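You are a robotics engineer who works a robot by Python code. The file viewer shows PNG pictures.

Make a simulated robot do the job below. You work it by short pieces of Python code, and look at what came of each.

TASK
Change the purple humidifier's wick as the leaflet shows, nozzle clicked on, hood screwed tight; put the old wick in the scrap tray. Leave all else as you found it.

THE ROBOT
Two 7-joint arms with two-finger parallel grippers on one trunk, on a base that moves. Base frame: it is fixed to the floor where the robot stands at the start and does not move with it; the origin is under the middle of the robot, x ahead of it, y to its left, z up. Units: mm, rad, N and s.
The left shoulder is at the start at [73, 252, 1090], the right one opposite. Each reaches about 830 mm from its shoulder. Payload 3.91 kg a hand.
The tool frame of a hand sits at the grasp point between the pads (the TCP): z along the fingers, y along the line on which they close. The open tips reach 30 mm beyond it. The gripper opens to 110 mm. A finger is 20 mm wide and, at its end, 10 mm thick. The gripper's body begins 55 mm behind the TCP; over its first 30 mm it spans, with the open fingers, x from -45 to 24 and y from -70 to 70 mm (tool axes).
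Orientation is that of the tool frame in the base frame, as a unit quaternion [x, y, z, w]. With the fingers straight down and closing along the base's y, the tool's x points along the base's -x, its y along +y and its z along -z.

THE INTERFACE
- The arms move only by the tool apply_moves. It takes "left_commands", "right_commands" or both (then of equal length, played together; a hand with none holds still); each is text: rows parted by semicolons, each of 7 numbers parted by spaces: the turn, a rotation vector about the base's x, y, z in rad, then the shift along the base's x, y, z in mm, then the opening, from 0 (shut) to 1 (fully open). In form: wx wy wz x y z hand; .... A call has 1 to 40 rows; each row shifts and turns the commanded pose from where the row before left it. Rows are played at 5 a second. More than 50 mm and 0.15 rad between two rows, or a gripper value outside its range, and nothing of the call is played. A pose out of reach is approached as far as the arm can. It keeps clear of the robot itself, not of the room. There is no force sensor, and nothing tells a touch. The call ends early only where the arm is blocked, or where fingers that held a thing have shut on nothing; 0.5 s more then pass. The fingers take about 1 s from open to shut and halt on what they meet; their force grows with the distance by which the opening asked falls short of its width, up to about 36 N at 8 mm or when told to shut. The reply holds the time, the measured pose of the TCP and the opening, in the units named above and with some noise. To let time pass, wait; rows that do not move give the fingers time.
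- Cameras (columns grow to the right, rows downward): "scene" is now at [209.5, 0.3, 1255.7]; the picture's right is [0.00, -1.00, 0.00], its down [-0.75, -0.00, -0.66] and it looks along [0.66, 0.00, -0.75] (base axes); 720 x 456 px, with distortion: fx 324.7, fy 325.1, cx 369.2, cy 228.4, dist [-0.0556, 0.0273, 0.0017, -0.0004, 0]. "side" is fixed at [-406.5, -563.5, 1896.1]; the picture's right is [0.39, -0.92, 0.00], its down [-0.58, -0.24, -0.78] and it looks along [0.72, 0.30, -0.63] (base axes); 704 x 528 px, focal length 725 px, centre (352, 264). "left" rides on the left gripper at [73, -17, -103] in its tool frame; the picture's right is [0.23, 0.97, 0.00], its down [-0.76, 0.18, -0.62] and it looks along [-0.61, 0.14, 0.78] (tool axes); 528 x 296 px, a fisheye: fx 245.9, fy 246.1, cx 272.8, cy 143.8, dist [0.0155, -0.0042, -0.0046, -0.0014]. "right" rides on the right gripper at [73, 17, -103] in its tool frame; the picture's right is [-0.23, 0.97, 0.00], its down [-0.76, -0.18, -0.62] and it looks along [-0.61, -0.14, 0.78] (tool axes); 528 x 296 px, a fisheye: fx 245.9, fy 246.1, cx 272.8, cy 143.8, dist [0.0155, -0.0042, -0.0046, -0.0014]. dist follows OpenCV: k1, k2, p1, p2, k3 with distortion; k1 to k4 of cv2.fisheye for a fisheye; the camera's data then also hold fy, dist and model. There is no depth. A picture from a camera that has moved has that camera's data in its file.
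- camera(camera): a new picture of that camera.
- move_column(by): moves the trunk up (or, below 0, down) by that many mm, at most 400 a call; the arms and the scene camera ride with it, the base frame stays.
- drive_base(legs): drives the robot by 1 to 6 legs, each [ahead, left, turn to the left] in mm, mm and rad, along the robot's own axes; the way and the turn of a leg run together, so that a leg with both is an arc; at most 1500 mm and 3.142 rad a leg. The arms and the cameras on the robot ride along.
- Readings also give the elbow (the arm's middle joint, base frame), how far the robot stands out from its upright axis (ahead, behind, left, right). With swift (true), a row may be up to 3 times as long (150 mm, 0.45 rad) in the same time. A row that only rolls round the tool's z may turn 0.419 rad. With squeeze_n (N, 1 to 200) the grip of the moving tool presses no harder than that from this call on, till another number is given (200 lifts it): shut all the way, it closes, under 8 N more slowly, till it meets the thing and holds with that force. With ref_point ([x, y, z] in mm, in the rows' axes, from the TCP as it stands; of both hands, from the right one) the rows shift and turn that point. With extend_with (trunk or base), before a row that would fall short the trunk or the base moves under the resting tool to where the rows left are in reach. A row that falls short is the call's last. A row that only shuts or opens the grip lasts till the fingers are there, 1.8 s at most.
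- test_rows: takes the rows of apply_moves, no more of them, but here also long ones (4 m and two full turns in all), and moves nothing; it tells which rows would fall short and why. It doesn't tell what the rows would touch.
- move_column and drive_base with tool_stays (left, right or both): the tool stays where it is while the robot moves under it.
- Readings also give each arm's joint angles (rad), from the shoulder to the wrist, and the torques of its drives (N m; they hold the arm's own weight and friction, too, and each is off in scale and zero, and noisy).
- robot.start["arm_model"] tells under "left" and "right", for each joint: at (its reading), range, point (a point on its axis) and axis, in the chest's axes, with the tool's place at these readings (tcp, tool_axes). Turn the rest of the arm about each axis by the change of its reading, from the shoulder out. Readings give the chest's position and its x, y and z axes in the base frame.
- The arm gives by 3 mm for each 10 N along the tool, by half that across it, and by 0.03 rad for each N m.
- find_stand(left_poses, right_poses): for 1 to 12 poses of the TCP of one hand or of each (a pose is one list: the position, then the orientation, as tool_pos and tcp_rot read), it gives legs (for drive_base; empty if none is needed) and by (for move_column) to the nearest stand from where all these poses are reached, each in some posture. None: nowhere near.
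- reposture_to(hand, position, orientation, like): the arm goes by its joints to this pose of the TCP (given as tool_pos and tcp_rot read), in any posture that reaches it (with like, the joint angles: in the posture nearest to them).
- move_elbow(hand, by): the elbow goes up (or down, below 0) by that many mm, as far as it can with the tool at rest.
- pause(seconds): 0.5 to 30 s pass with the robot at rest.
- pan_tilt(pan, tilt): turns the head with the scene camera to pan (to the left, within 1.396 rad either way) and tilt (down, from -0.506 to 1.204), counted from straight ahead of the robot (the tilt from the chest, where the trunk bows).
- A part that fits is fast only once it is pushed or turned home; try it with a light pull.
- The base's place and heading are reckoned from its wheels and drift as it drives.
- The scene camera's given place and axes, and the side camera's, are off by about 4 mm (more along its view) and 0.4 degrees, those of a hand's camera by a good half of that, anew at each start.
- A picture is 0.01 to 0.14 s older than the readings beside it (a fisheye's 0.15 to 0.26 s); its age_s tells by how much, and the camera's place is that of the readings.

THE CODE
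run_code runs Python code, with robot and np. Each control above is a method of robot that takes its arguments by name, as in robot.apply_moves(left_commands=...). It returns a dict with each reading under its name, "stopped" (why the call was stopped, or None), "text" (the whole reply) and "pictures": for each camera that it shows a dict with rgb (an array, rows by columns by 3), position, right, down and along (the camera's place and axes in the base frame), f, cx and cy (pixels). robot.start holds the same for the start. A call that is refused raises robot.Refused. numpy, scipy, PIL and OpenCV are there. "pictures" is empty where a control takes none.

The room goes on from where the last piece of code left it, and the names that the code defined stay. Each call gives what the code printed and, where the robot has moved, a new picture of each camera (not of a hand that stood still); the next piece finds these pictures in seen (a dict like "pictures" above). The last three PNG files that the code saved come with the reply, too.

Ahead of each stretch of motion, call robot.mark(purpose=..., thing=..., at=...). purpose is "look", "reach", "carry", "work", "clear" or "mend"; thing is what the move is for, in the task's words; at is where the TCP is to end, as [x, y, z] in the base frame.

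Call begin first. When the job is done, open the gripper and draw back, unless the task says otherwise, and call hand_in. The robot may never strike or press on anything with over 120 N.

Request:
begin()

```text
The code runs in /workdir/runs/start0.
time_s: 0.0
left_tool_pos: [547.9, 145.5, 1115.1]
left_tcp_rot: [-0.001, 1.0, 0.0, 0.0]
left_opening: 109.9
left_joint angles: [2.335, 0.431, -1.255, 1.381, 1.716, -2.011, 1.016]
left_joint torques: [18.11, 1.52, 4.42, -1.84, -0.01, -0.38, 0.14]
left_elbow: [377.1, 364.5, 1171.2]
right_tool_pos: [415.0, -276.6, 1071.0]
right_tcp_rot: [0.0, 1.0, -0.001, 0.0]
right_opening: 109.8
right_joint angles: [0.145, 2.334, 0.648, 2.054, 2.25, -1.363, 0.805]
right_joint torques: [12.61, 5.81, 3.6, -4.68, 0.12, 0.07, -0.16]
right_elbow: [184.5, -479.6, 1305.6]
trunk travel left (down, up): [-354.0, 161.0]
robot x, y, heading: [-0.9, 4.4, -0.001]
stands out: [598.0, 305.0, 442.0, 560.0]
chest position: [55.5, 0.6, 1099.5]
chest axes: [[0.8617, 0.0, -0.5074], [0.0, 1.0, 0.0], [0.5074, 0.0, 0.8617]]
head pan, tilt: [0.003, 0.855]
at 0 s; pictures: scene, right, left, side
```

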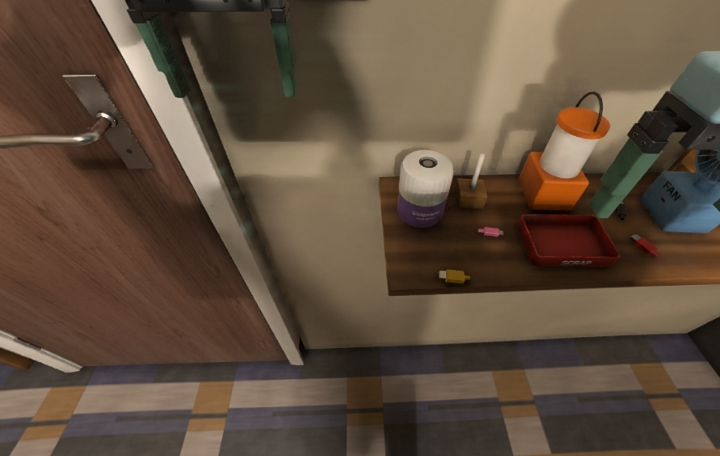

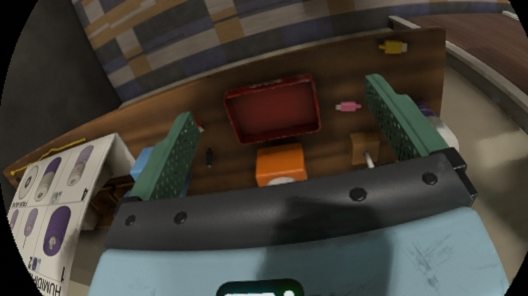

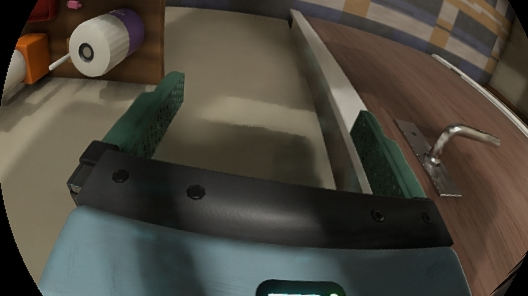

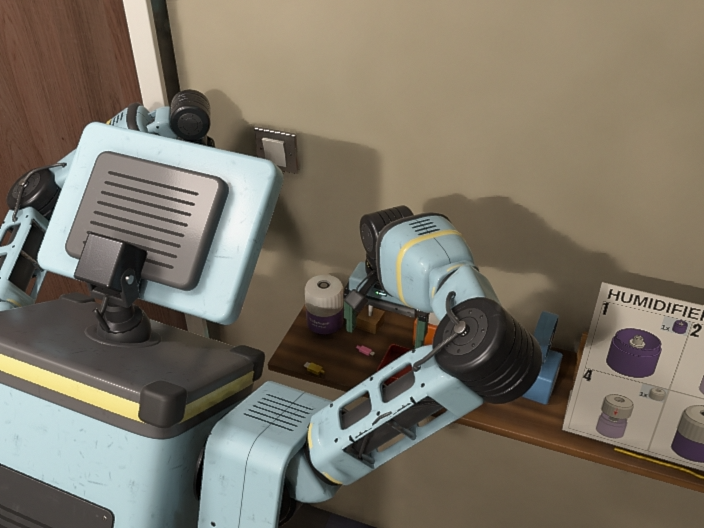

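```python
import cv2, json
from PIL import Image
print(robot.start.keys())
for k,v in robot.start.items():
    if k not in('pictures','text'): print(k, v)
P=robot.start['pictures']
for k,p in P.items():
    print(k,{a:b for a,b in p.items() if a!='rgb'})
def crop(p,x0,y0,x1,y1,s,name):
    im=Image.fromarray(p['rgb'][y0:y1,x0:x1]).resize((int((x1-x0)*s),int((y1-y0)*s)),Image.BICUBIC); im.save(name)
crop(P['scene'],360,80,720,320,3.5,'a.png')
crop(P['side'],540,260,704,500,4,'b.png')
crop(P['side'],260,240,460,400,5,'c.png')
```

```text
dict_keys(['stopped', 'text', 'time_s', 'left_tool_pos', 'left_tcp_rot', 'left_opening', 'left_joint angles', 'left_joint torques', 'left_elbow', 'right_tool_pos', 'right_tcp_rot', 'right_opening', 'right_joint angles', 'right_joint torques', 'right_elbow', 'trunk travel left (down, up)', 'robot x, y, heading', 'stands out', 'chest position', 'chest axes', 'head pan, tilt', 'pictures', 'arm_model'])
stopped None
time_s 0.0
left_tool_pos [547.9, 145.5, 1115.1]
left_tcp_rot [-0.001, 1.0, 0.0, 0.0]
left_opening 109.9
left_joint angles [2.335, 0.431, -1.255, 1.381, 1.716, -2.011, 1.016]
left_joint torques [18.11, 1.52, 4.42, -1.84, -0.01, -0.38, 0.14]
left_elbow [377.1, 364.5, 1171.2]
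right_tool_pos [415.0, -276.6, 1071.0]
right_tcp_rot [0.0, 1.0, -0.001, 0.0]
right_opening 109.8
right_joint angles [0.145, 2.334, 0.648, 2.054, 2.25, -1.363, 0.805]
right_joint torques [12.61, 5.81, 3.6, -4.68, 0.12, 0.07, -0.16]
right_elbow [184.5, -479.6, 1305.6]
trunk travel left (down, up) [-354.0, 161.0]
robot x, y, heading [-0.9, 4.4, -0.001]
stands out [598.0, 305.0, 442.0, 560.0]
chest position [55.5, 0.6, 1099.5]
chest axes [[0.8617, 0.0, -0.5074], [0.0, 1.0, 0.0], [0.5074, 0.0, 0.8617]]
head pan, tilt [0.003, 0.855]
arm_model {'left': {'at': [2.3349, 0.43057, -1.25576, 1.37968, 1.71566, -2.0101, 1.01613], 'range': [[-1.15192, 2.96706], [-0.40143, 2.56563], [-2.56563, 2.56563], [0.03491, 2.51327], [-2.86234, 2.86234], [-2.00713, 2.00713], [-3.00197, 3.00197]], 'point': [[20.0, 182.0, 0.0], [20.0, 252.0, 0.0], [85.5, 293.7, 62.8], [240.5, 365.0, 224.2], [278.6, 306.6, 299.7], [319.5, 145.9, 426.9], [347.4, 145.9, 379.5]], 'axis': [[0.0, -1.0, 0.0], [-0.6919, 0.0, 0.722], [-0.6561, -0.4173, -0.6288], [0.7512, -0.2816, -0.597], [-0.1954, 0.769, -0.6086], [-0.7323, -0.5272, -0.4311], [-0.5074, 0.0001, 0.8617]], 'slides': [False, False, False, False, False, False, False], 'tcp': [415.9, 145.9, 263.1], 'tool_axes': [[-0.8617, -0.0006, -0.5074], [-0.0005, 1.0, -0.0004], [0.5074, -0.0001, -0.8617]]}, 'right': {'at': [0.14539, 2.33333, 0.64752, 2.05425, 2.24921, -1.36275, 0.80477], 'range': [[-1.15192, 2.96706], [-0.40143, 2.56563], [-2.56563, 2.56563], [0.03491, 2.51327], [-2.86234, 2.86234], [-2.00713, 2.00713], [-3.00197, 3.00197]], 'point': [[20.0, -182.0, 0.0], [20.0, -252.0, 0.0], [10.0, -324.2, 68.2], [8.5, -480.1, 243.9], [83.7, -424.2, 286.1], [227.7, -276.9, 320.9], [255.6, -276.9, 273.5]], 'axis': [[0.0, -1.0, 0.0], [-0.9894, 0.0, -0.1449], [-0.1001, -0.7231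, 0.6835], [-0.6805, 0.5509, 0.4832], [0.6892, 0.7051, 0.1667], [0.6207, -0.6933, 0.3661], [0.508, 0.0, -0.8613]], 'slides': [False, False, False, False, False, False, False], 'tcp': [324.2, -276.9, 157.2], 'tool_axes': [[-0.8613, 0.0, -0.508], [0.0, 1.0, 0.0001], [0.508, 0.0, -0.8613]]}}
scene {'position': array([2.0950e+02, 3.0000e-01, 1.2557e+03]), 'right': array([ 0.0035, -1.    ,  0.    ]), 'down': array([-0.7548, -0.0026, -0.6559]), 'along': array([ 0.6559,  0.0023, -0.7548]), 'f': 324.7, 'cx': 369.2, 'cy': 228.4, 'fy': 325.1, 'dist': array([-0.0556,  0.0273,  0.0017, -0.0004,  0.    ]), 'model': 'radial', 'age_s': 0.117}
right {'position': array([ 341.2, -260.4, 1174.4]), 'right': array([ 0.2274,  0.9737, -0.0013]), 'down': array([ 0.7616, -0.1771,  0.6234]), 'along': array([ 0.6068, -0.1428, -0.782 ]), 'f': 245.9, 'cx': 272.8, 'cy': 143.8, 'fy': 246.1, 'dist': array([ 0.0155, -0.0042, -0.0046, -0.0014]), 'model': 'fisheye', 'age_s': 0.231}
left {'position': array([ 474.6,  128.4, 1216.6]), 'right': array([-2.290e-01,  9.734e-01,  7.000e-04]), 'down': array([0.7616, 0.1787, 0.623 ]), 'along': array([ 0.6063,  0.1432, -0.7822]), 'f': 245.9, 'cx': 272.8, 'cy': 143.8, 'fy': 246.1, 'dist': array([ 0.0155, -0.0042, -0.0046, -0.0014]), 'model': 'fisheye', 'age_s': 0.23}
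side {'position': array([-406.5, -563.5, 1896.1]), 'right': array([ 0.3867, -0.9222,  0.    ]), 'down': array([-0.5765, -0.2418, -0.7805]), 'along': array([ 0.7198,  0.3018, -0.6252]), 'f': 725.3, 'cx': 352.0, 'cy': 264.0, 'age_s': 0.103}
at 0 s; pictures: a.png, b.png, c.png
```

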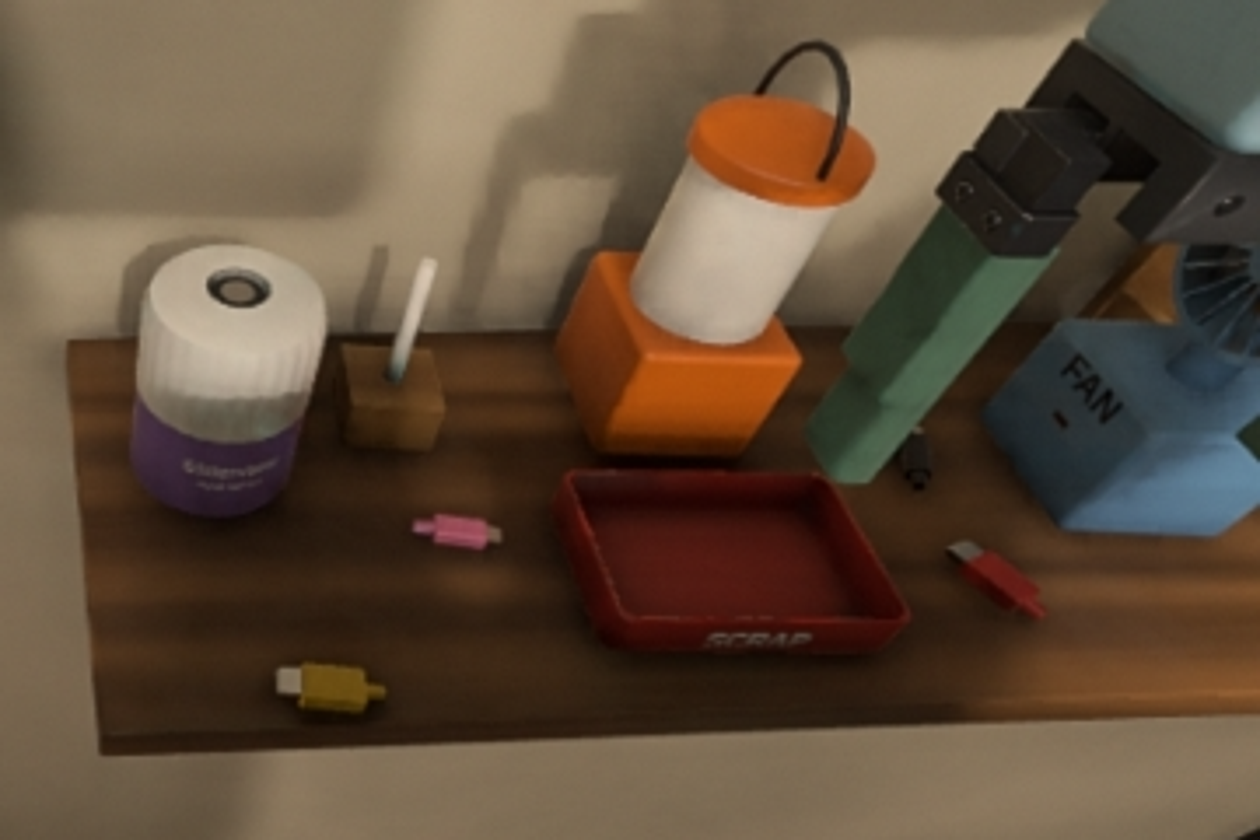

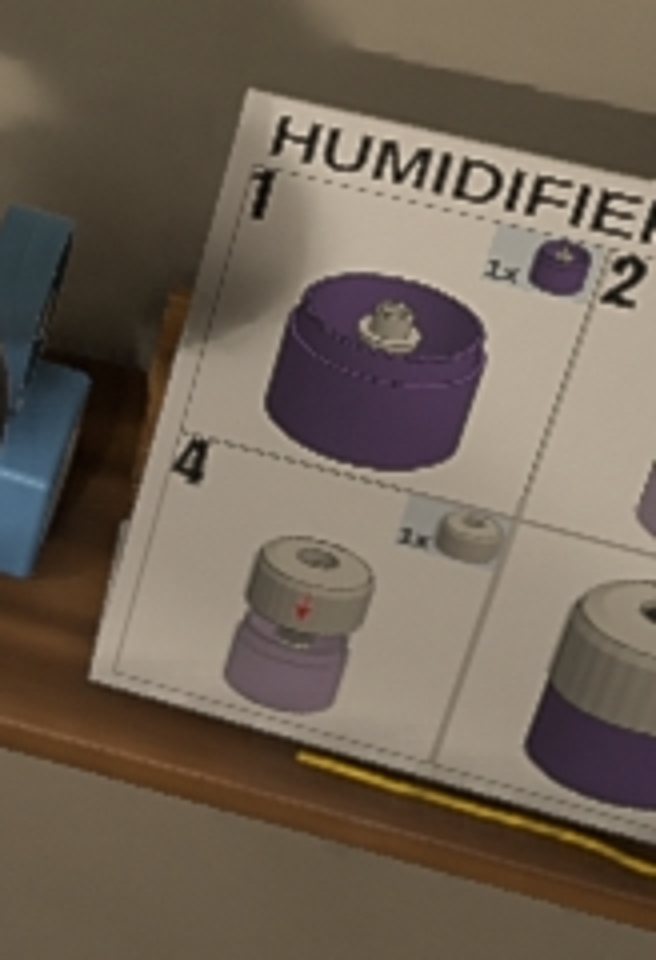

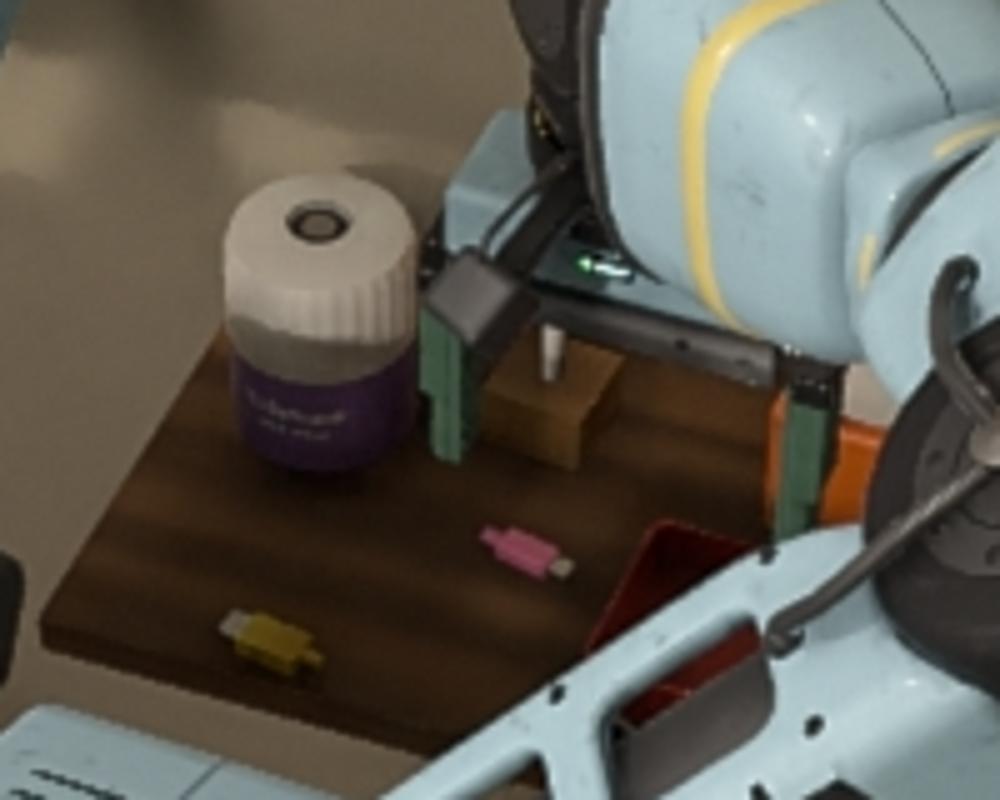

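```python
robot.mark(purpose="look",thing="leaflet",at=[415,-277,1071])
r=robot.pan_tilt(pan=-0.95,tilt=0.6)
print(r['text'])
p=robot.camera(camera='scene')['pictures']['scene']
leaf1=p
crop(p,0,0,720,456,2,'a.png')
im=Image.fromarray(P['right']['rgb'][120:296,0:150]).rotate(180).resize((900,1056),Image.BICUBIC); im.save('b.png')
```

```text
time_s: 1.6
left_tool_pos: [547.9, 145.5, 1115.1]
left_tcp_rot: [-0.001, 1.0, 0.0, 0.0]
left_opening: 109.9
left_joint angles: [2.335, 0.431, -1.255, 1.381, 1.716, -2.011, 1.016]
left_joint torques: [18.17, 1.41, 4.36, -1.8, -0.01, -0.36, 0.14]
left_elbow: [377.1, 364.5, 1171.2]
right_tool_pos: [415.0, -276.6, 1071.0]
right_tcp_rot: [0.0, 1.0, -0.001, 0.0]
right_opening: 109.8
right_joint angles: [0.145, 2.334, 0.648, 2.054, 2.25, -1.363, 0.805]
right_joint torques: [12.7, 5.56, 3.57, -4.68, 0.1, 0.07, -0.16]
right_elbow: [184.5, -479.6, 1305.6]
trunk travel left (down, up): [-354.0, 161.0]
robot x, y, heading: [-0.9, 4.4, -0.001]
stands out: [598.0, 305.0, 442.0, 560.0]
chest position: [55.5, 0.6, 1099.5]
chest axes: [[0.8617, 0.0, -0.5074], [0.0, 1.0, 0.0], [0.5074, 0.0, 0.8617]]
head pan, tilt: [-0.948, 0.6]
at 2 s; pictures: scene, side, a.png, b.png
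```

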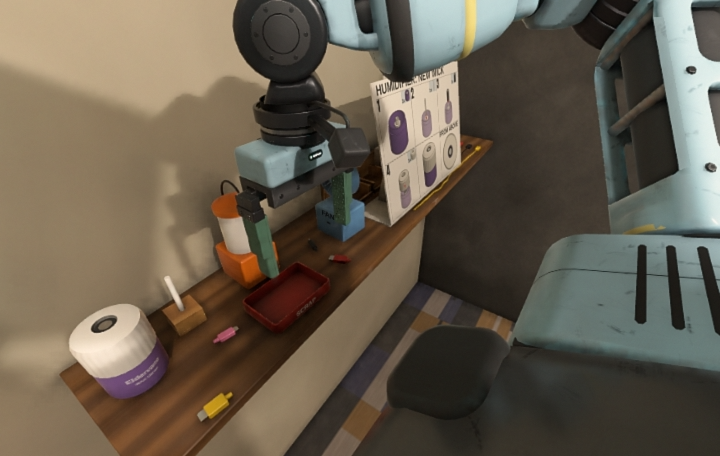

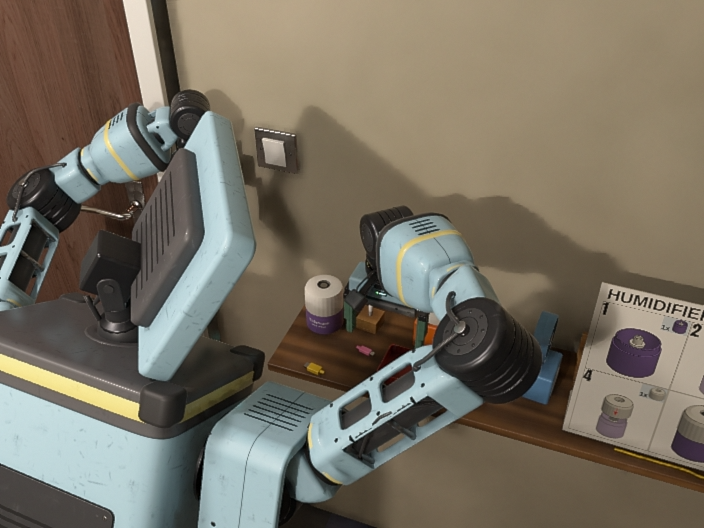

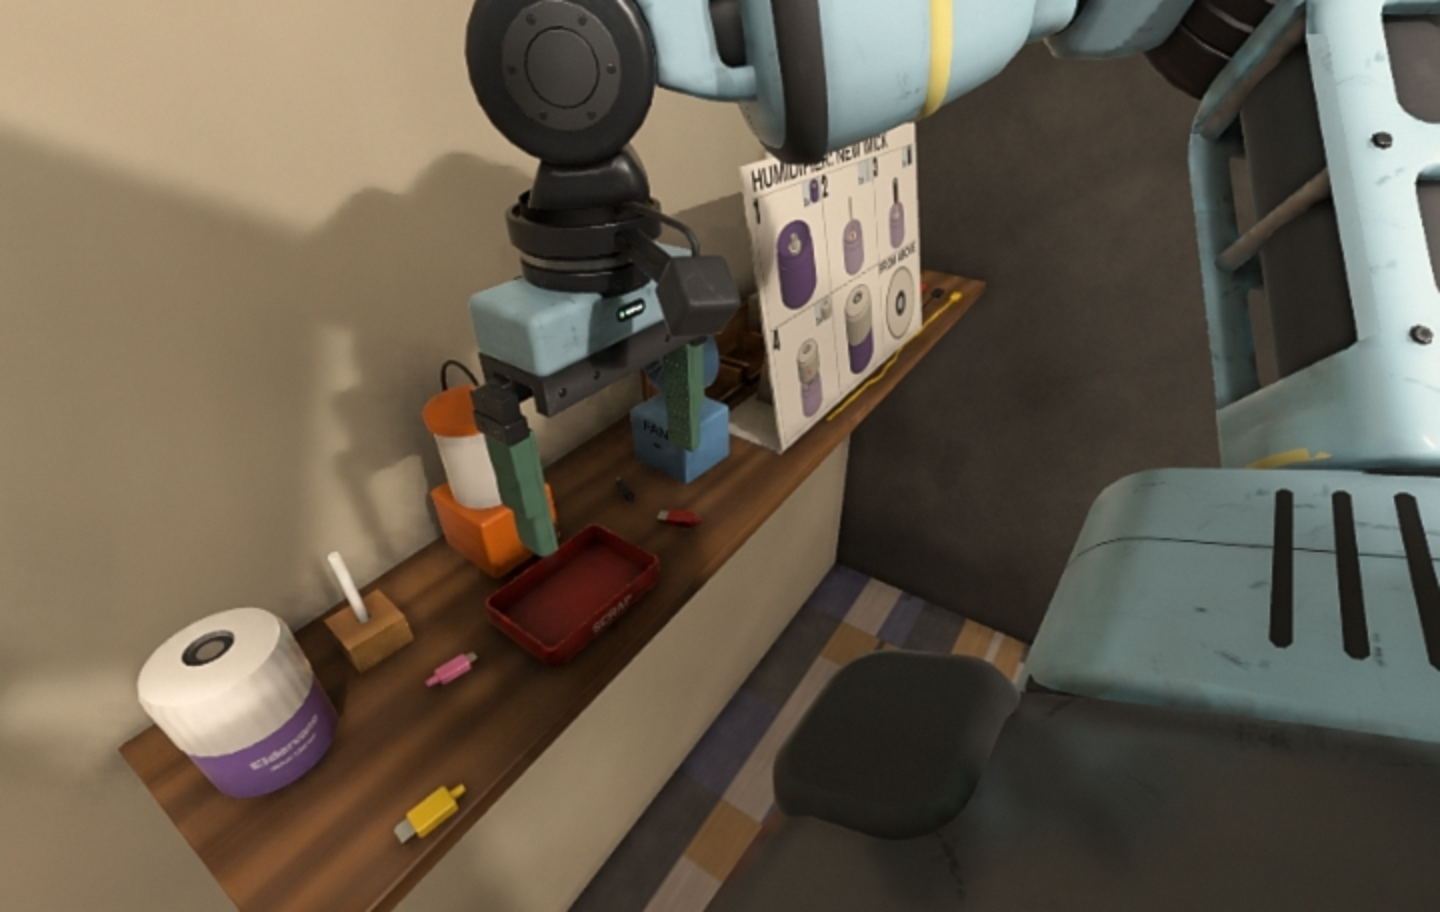

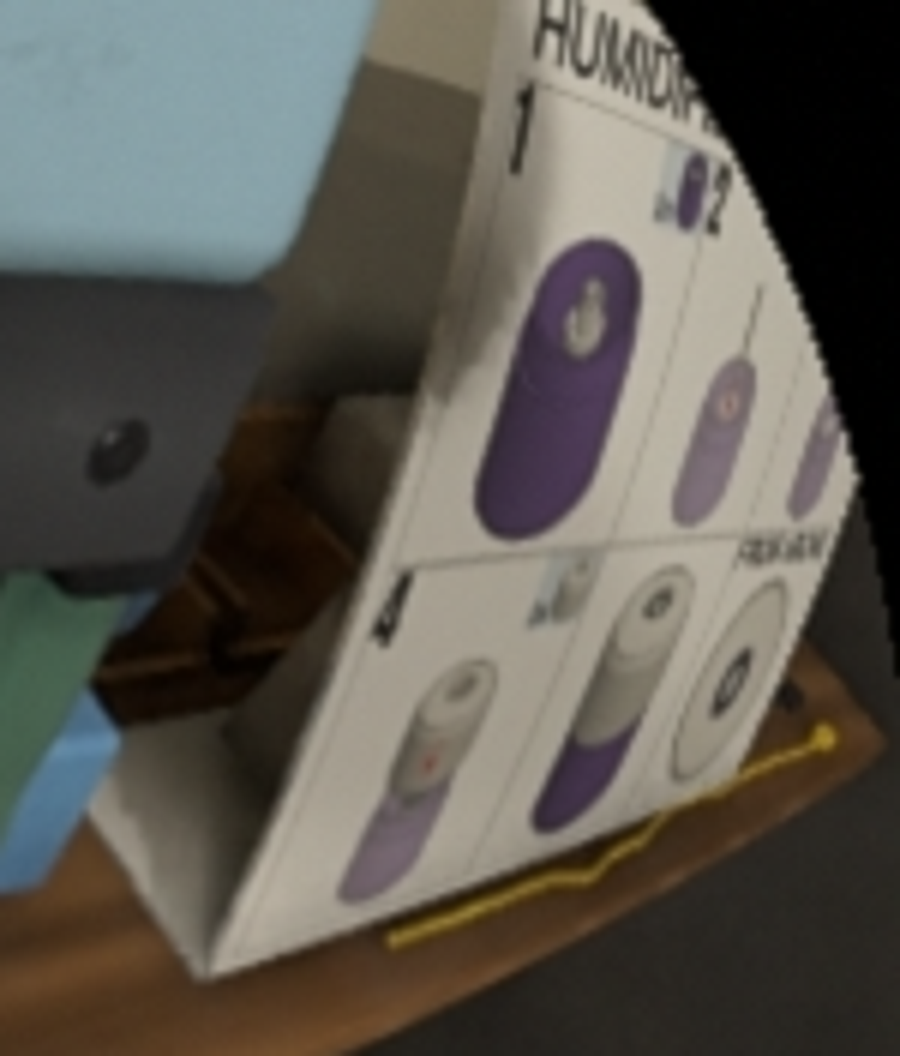

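```python
from scipy.spatial.transform import Rotation as Rot
def avg(cam,n=8):
    ps=[robot.camera(camera=cam)['pictures'][cam] for i in range(n)]
    q=dict(ps[-1]); q['f32']=np.mean([x['rgb'].astype(np.float32) for x in ps],0); q['rgb']=np.clip(q['f32']+.5,0,255).astype(np.uint8); return q
def Kof(p): return np.array([[p['f'],0,p['cx']],[0,p.get('fy',p['f']),p['cy']],[0,0,1.]])
def Rof(p):
    M=np.array([p['right'],p['down'],p['along']],float); U,_,V=np.linalg.svd(M); return U@V
def ray(p,u,v):
    pt=np.array([[[u,v]]],float); K=Kof(p)
    if p.get('model')=='fisheye': n=cv2.fisheye.undistortPoints(pt,K,np.array(p['dist'],float))[0,0]
    elif 'dist' in p: n=cv2.undistortPointsIter(pt,K,np.array(p['dist'],float),None,None,(3,50,1e-9))[0,0]
    else: n=np.array([(u-p['cx'])/p['f'],(v-p['cy'])/p['f']])
    d=Rof(p).T@np.array([n[0],n[1],1.]); return np.array(p['position'],float),d/np.linalg.norm(d)
def proj(p,X):
    X=np.atleast_2d(np.array(X,float)); c=(X-np.array(p['position']))@Rof(p).T; K=Kof(p)
    if p.get('model')=='fisheye':
        r=np.hypot(c[:,0],c[:,1]); th=np.arctan2(r,c[:,2]); k=p['dist']
        td=th*(1+k[0]*th**2+k[1]*th**4+k[2]*th**6+k[3]*th**8)
        return np.stack([K[0,0]*td*c[:,0]/(r+1e-12)+K[0,2],K[1,1]*td*c[:,1]/(r+1e-12)+K[1,2]],1)
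    return cv2.projectPoints(c,np.zeros(3),np.zeros(3),K,np.array(p.get('dist',np.zeros(5)),float))[0][:,0]
def tri(*obs):
    A=np.zeros((3,3));b=np.zeros(3);rs=[]
    for p,u,v in obs:
        o,d=ray(p,u,v);M=np.eye(3)-np.outer(d,d);A+=M;b+=M@o;rs.append((o,M))
    X=np.linalg.solve(A,b); return X.round(1),[round(float(np.linalg.norm(M@(X-o))),1) for o,M in rs]
def onz(p,u,v,z):
    o,d=ray(p,u,v); return (o+d*(z-o[2])/d[2]).round(1)
S1=avg('scene',10); SD=avg('side',10); L0=avg('left',8); R0=avg('right',8); S0=P['scene']
src=np.float32([[370,83],[457,58],[461,166],[390.5,226]])
dst=np.float32([[30,30],[1230,30],[1230,900],[30,900]])
H=cv2.getPerspectiveTransform(src,dst)
Image.fromarray(cv2.warpPerspective(S1['rgb'],H,(1260,930),flags=cv2.INTER_LANCZOS4)).save('a.png')
print('hood top',tri((S0,428,162),(SD,323.3,284.2),(L0,87,52),(S1,104,324)))
print('shelf front-left',tri((S0,389,291),(SD,268.5,364)))
print('pink',tri((S0,491,232),(SD,365,350),(S1,226,334),(R0,348,106)))
print('yellow',tri((S0,455,276),(SD,314.5,368),(S1,216,406),(R0,394,47)))
print('wick top',tri((S0,482,155),(S1,167,277),(L0,50,67)))
crop(L0,0,0,200,120,6,'b.png')
crop(R0,200,10,470,200,4.5,'c.png')
```

```text
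hood top (array([584.4, -85.4, 966.4]), [3.5, 1.5, 4.4, 4.4])
shelf front-left (array([446.3, -27.2, 847.1]), [0.1, 0.1])
pink (array([ 538.2, -194.2,  868.3]), [3.6, 2.0, 5.0, 3.4])
yellow (array([ 455.3, -122.4,  869.3]), [3.6, 2.6, 3.6, 2.9])
wick top (array([ 613.8, -173.1,  959.5]), [3.4, 5.4, 4.1])
at 2 s; pictures: a.png, b.png, c.png
```

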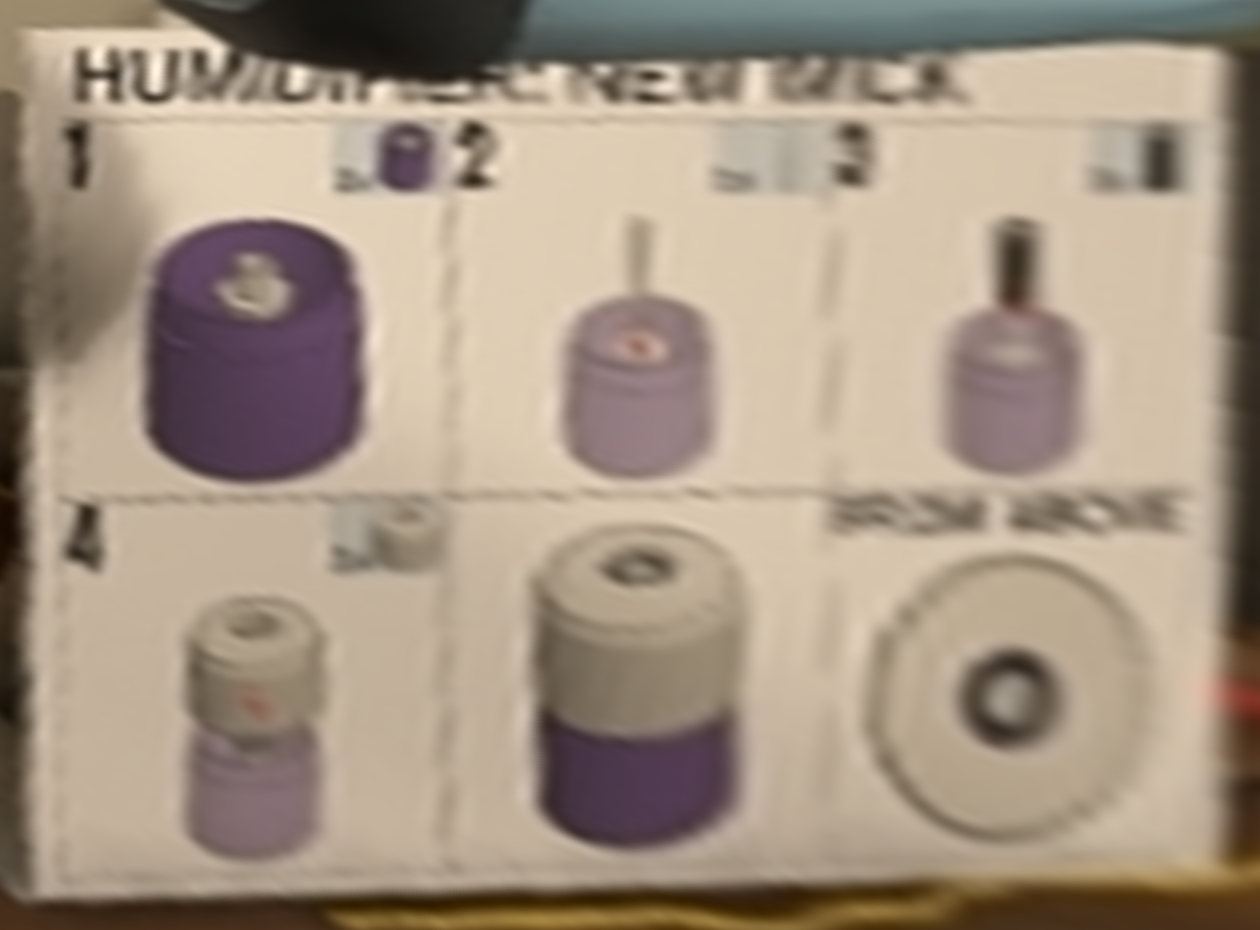

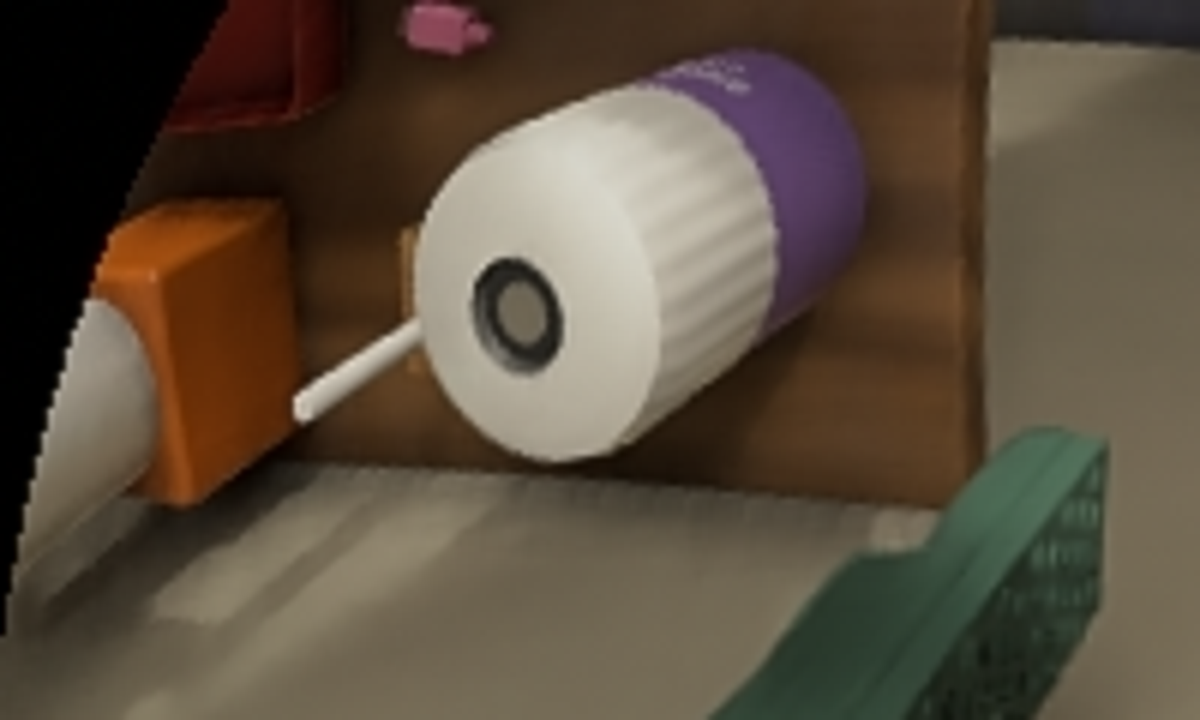

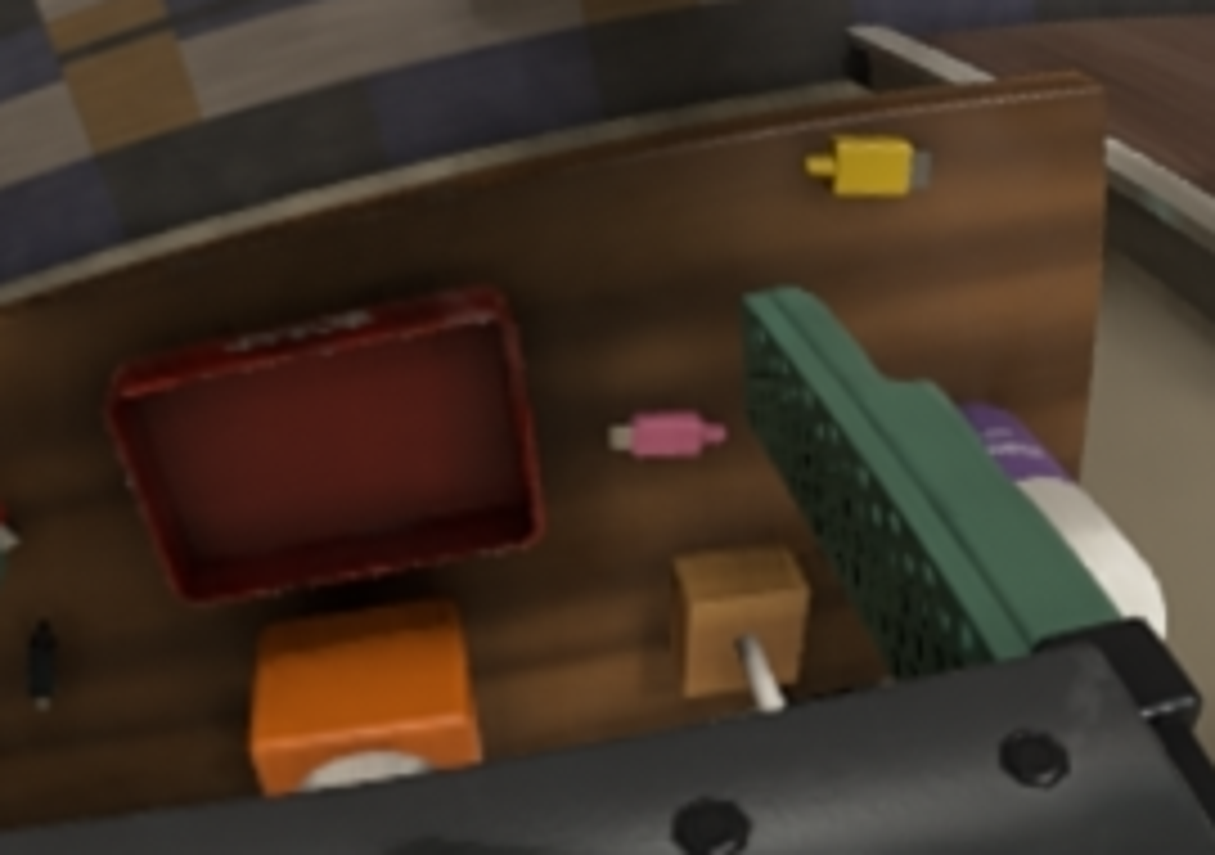

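```python
robot.mark(purpose="look",thing="purple humidifier",at=[415,-277,1071])
r=robot.pan_tilt(pan=-0.3,tilt=0.72)
S2=avg('scene',10)
from PIL import ImageDraw
def zoom(p,x0,y0,x1,y1,s,name=None,pts=None,lines=None,step=10,gain=1.0,gamma=1.0):
    a=p['f32'] if 'f32' in p else p['rgb'].astype(np.float32)
    a=np.clip(255*(a*gain/255)**gamma,0,255)
    M=np.array([[s,0,-x0*s],[0,s,-y0*s]],float)
    im=cv2.warpAffine(a,M,(int((x1-x0)*s),int((y1-y0)*s)),flags=cv2.INTER_CUBIC)
    im=Image.fromarray(np.clip(im,0,255).astype(np.uint8)); d=ImageDraw.Draw(im)
    for x in range((x0//step+1)*step,x1,step):
        d.line([((x-x0)*s,0),((x-x0)*s,6)],fill=(255,255,0)); d.text(((x-x0)*s-8,8),str(x),fill=(255,255,0))
    for y in range((y0//step+1)*step,y1,step):
        d.line([(0,(y-y0)*s),(6,(y-y0)*s)],fill=(255,255,0)); d.text((8,(y-y0)*s-5),str(y),fill=(255,255,0))
    if pts is not None:
        for u,v in proj(p,pts):
            u=(u-x0)*s;v=(v-y0)*s; d.ellipse([u-1.5,v-1.5,u+1.5,v+1.5],fill=(0,255,0))
    for L in (lines or []):
        q=(proj(p,L)-[x0,y0])*s; d.line([tuple(t) for t in q],fill=(0,255,255),width=1)
    if name: im.save(name)
    return im
zoom(S2,260,140,560,340,5,'a.png')
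zoom(S1,40,230,340,450,5,'b.png')
zoom(S0,360,110,660,310,5,'c.png')
print({a:b for a,b in S2.items() if a not in('rgb','f32')})
print({a:b for a,b in S1.items() if a not in('rgb','f32')})
```

```text
{'position': array([ 212. ,  -25.2, 1266.7]), 'right': array([-0.2963, -0.9551,  0.    ]), 'down': array([-0.6301,  0.1955, -0.7515]), 'along': array([ 0.7178, -0.2227, -0.6597]), 'f': 324.7, 'cx': 369.2, 'cy': 228.4, 'fy': 325.1, 'dist': array([-0.0556,  0.0273,  0.0017, -0.0004,  0.    ]), 'model': 'radial', 'age_s': 0.096}
{'position': array([ 182.9,  -72.6, 1277.2]), 'right': array([-0.8119, -0.5838,  0.    ]), 'down': array([-0.33  ,  0.459 , -0.8248]), 'along': array([ 0.4815, -0.6697, -0.5654]), 'f': 324.7, 'cx': 369.2, 'cy': 228.4, 'fy': 325.1, 'dist': array([-0.0556,  0.0273,  0.0017, -0.0004,  0.    ]), 'model': 'radial', 'age_s': 0.095}
at 3 s; pictures: scene, side, a.png, b.png, c.png
```

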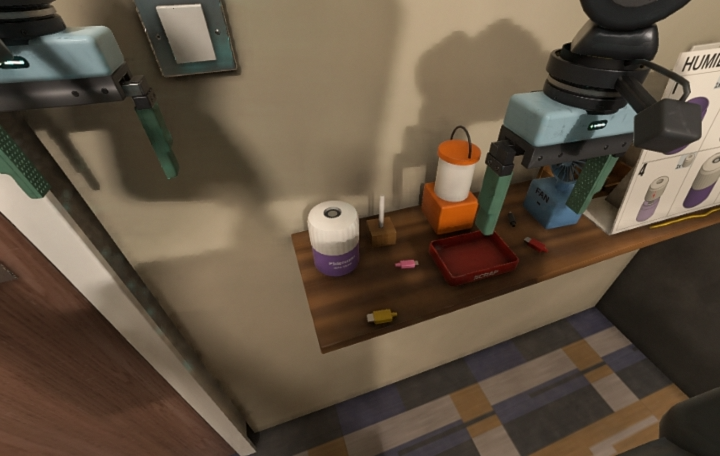

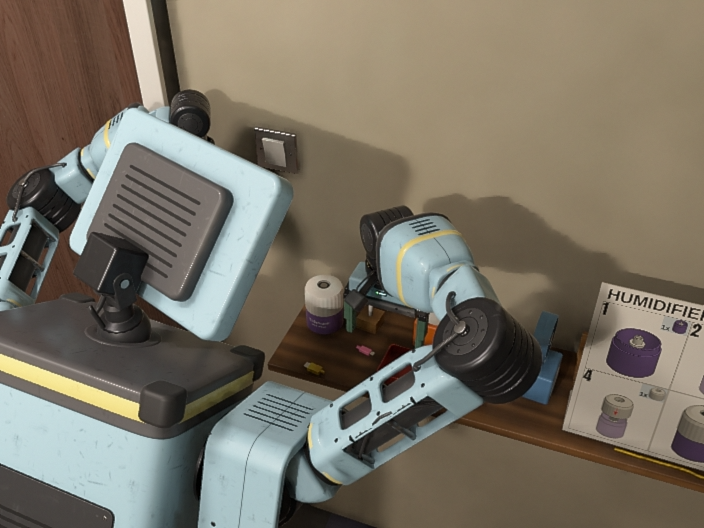

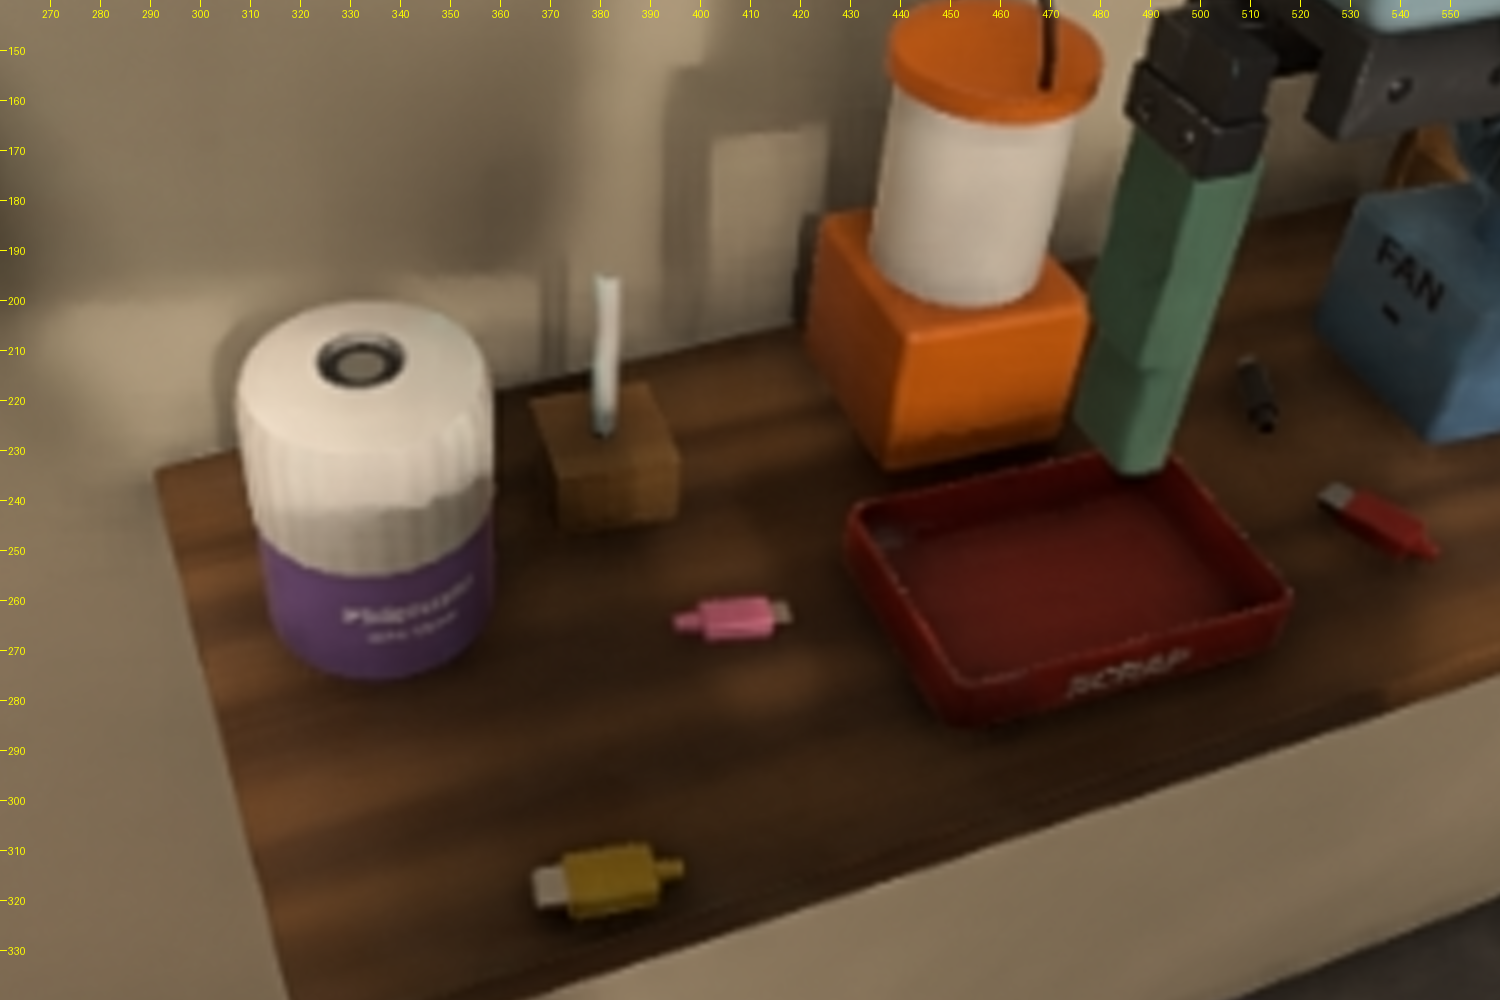

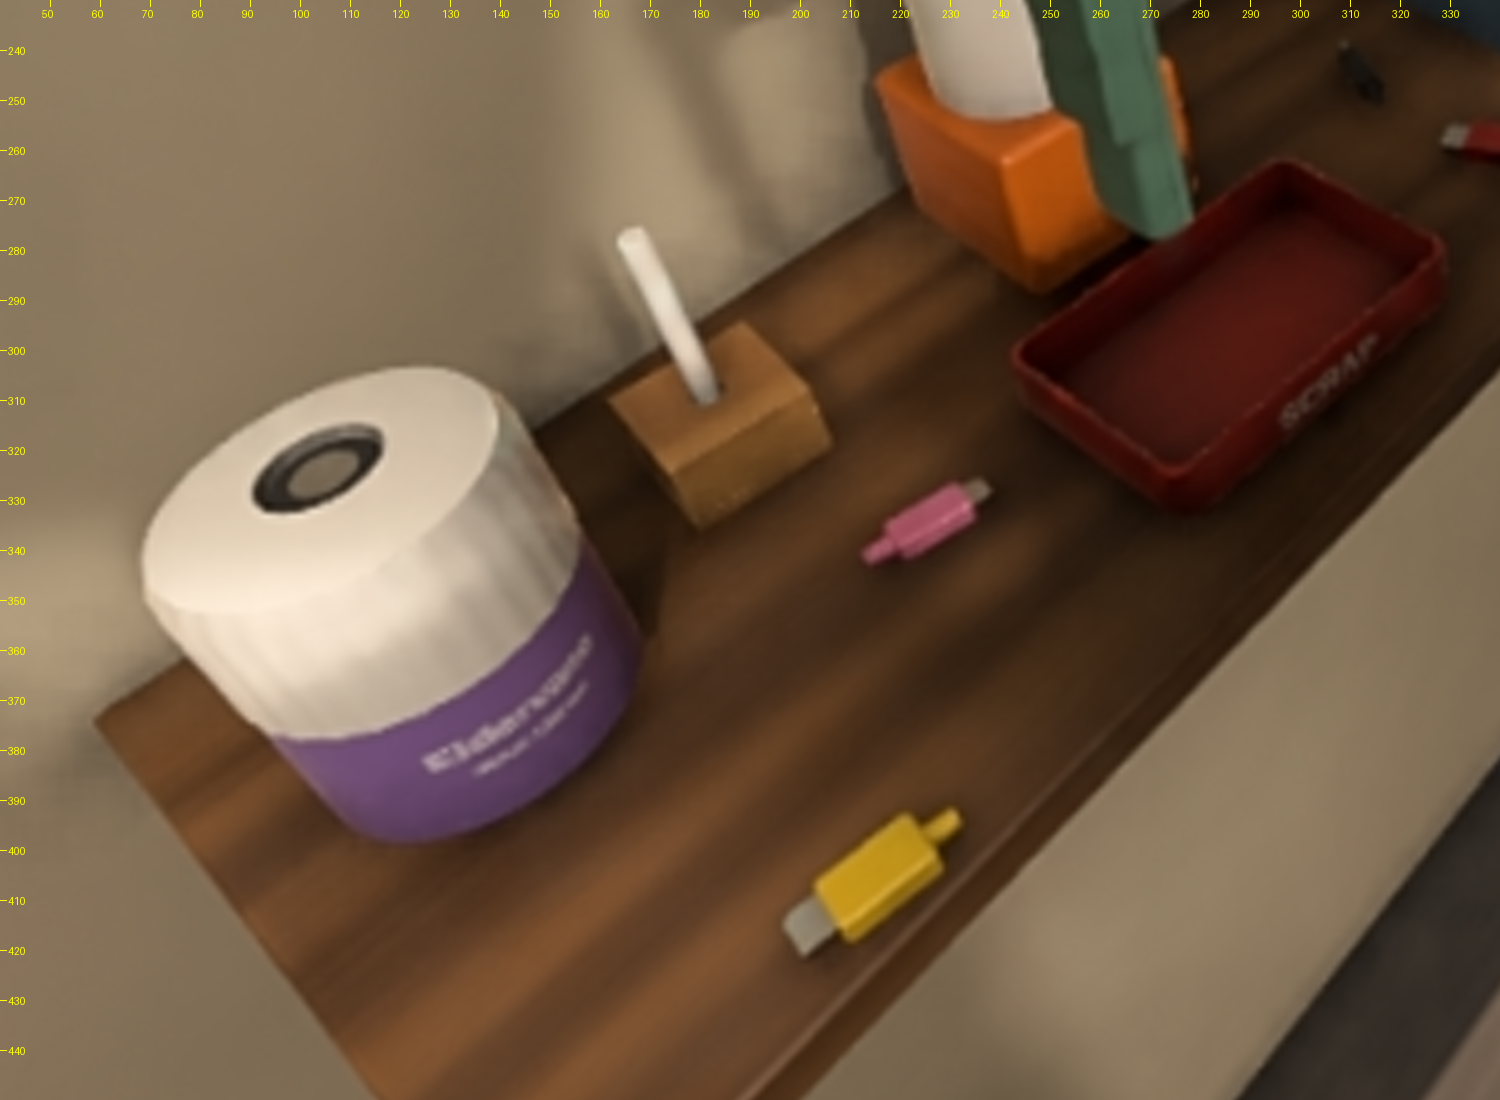

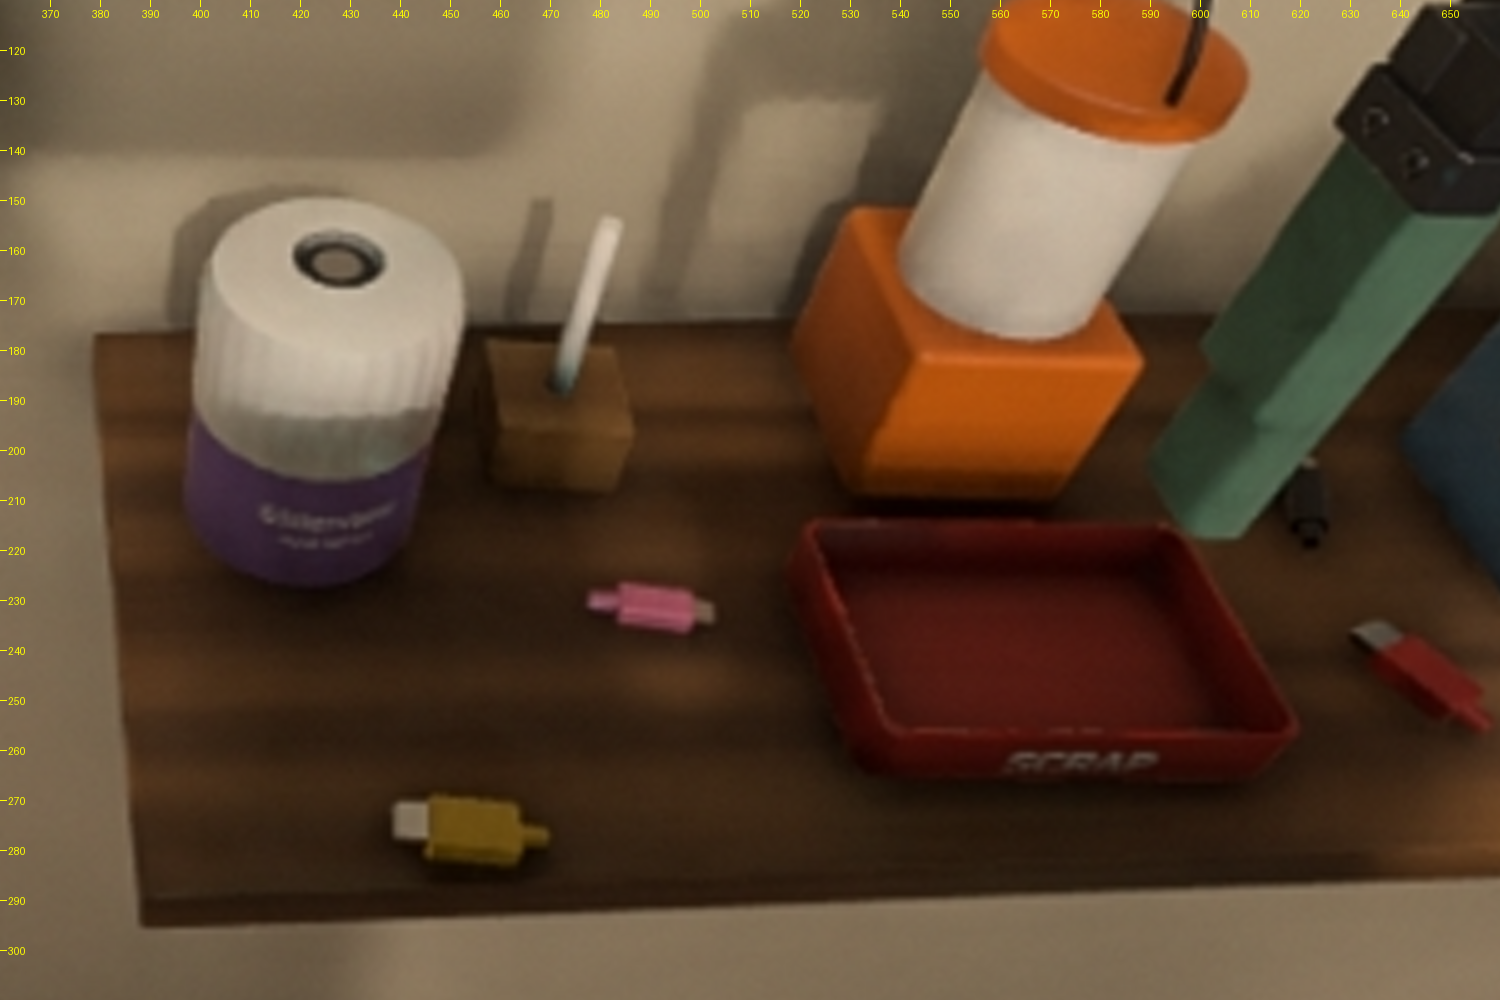

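```python
zoom(SD,255,260,455,400,7,'a.png',gamma=0.8)
zoom(R0,160,10,480,210,5,'b.png',gamma=0.8)
zoom(L0,0,0,200,130,7,'c.png',gamma=0.8)
```

```text
at 3 s; pictures: a.png, b.png, c.png
```

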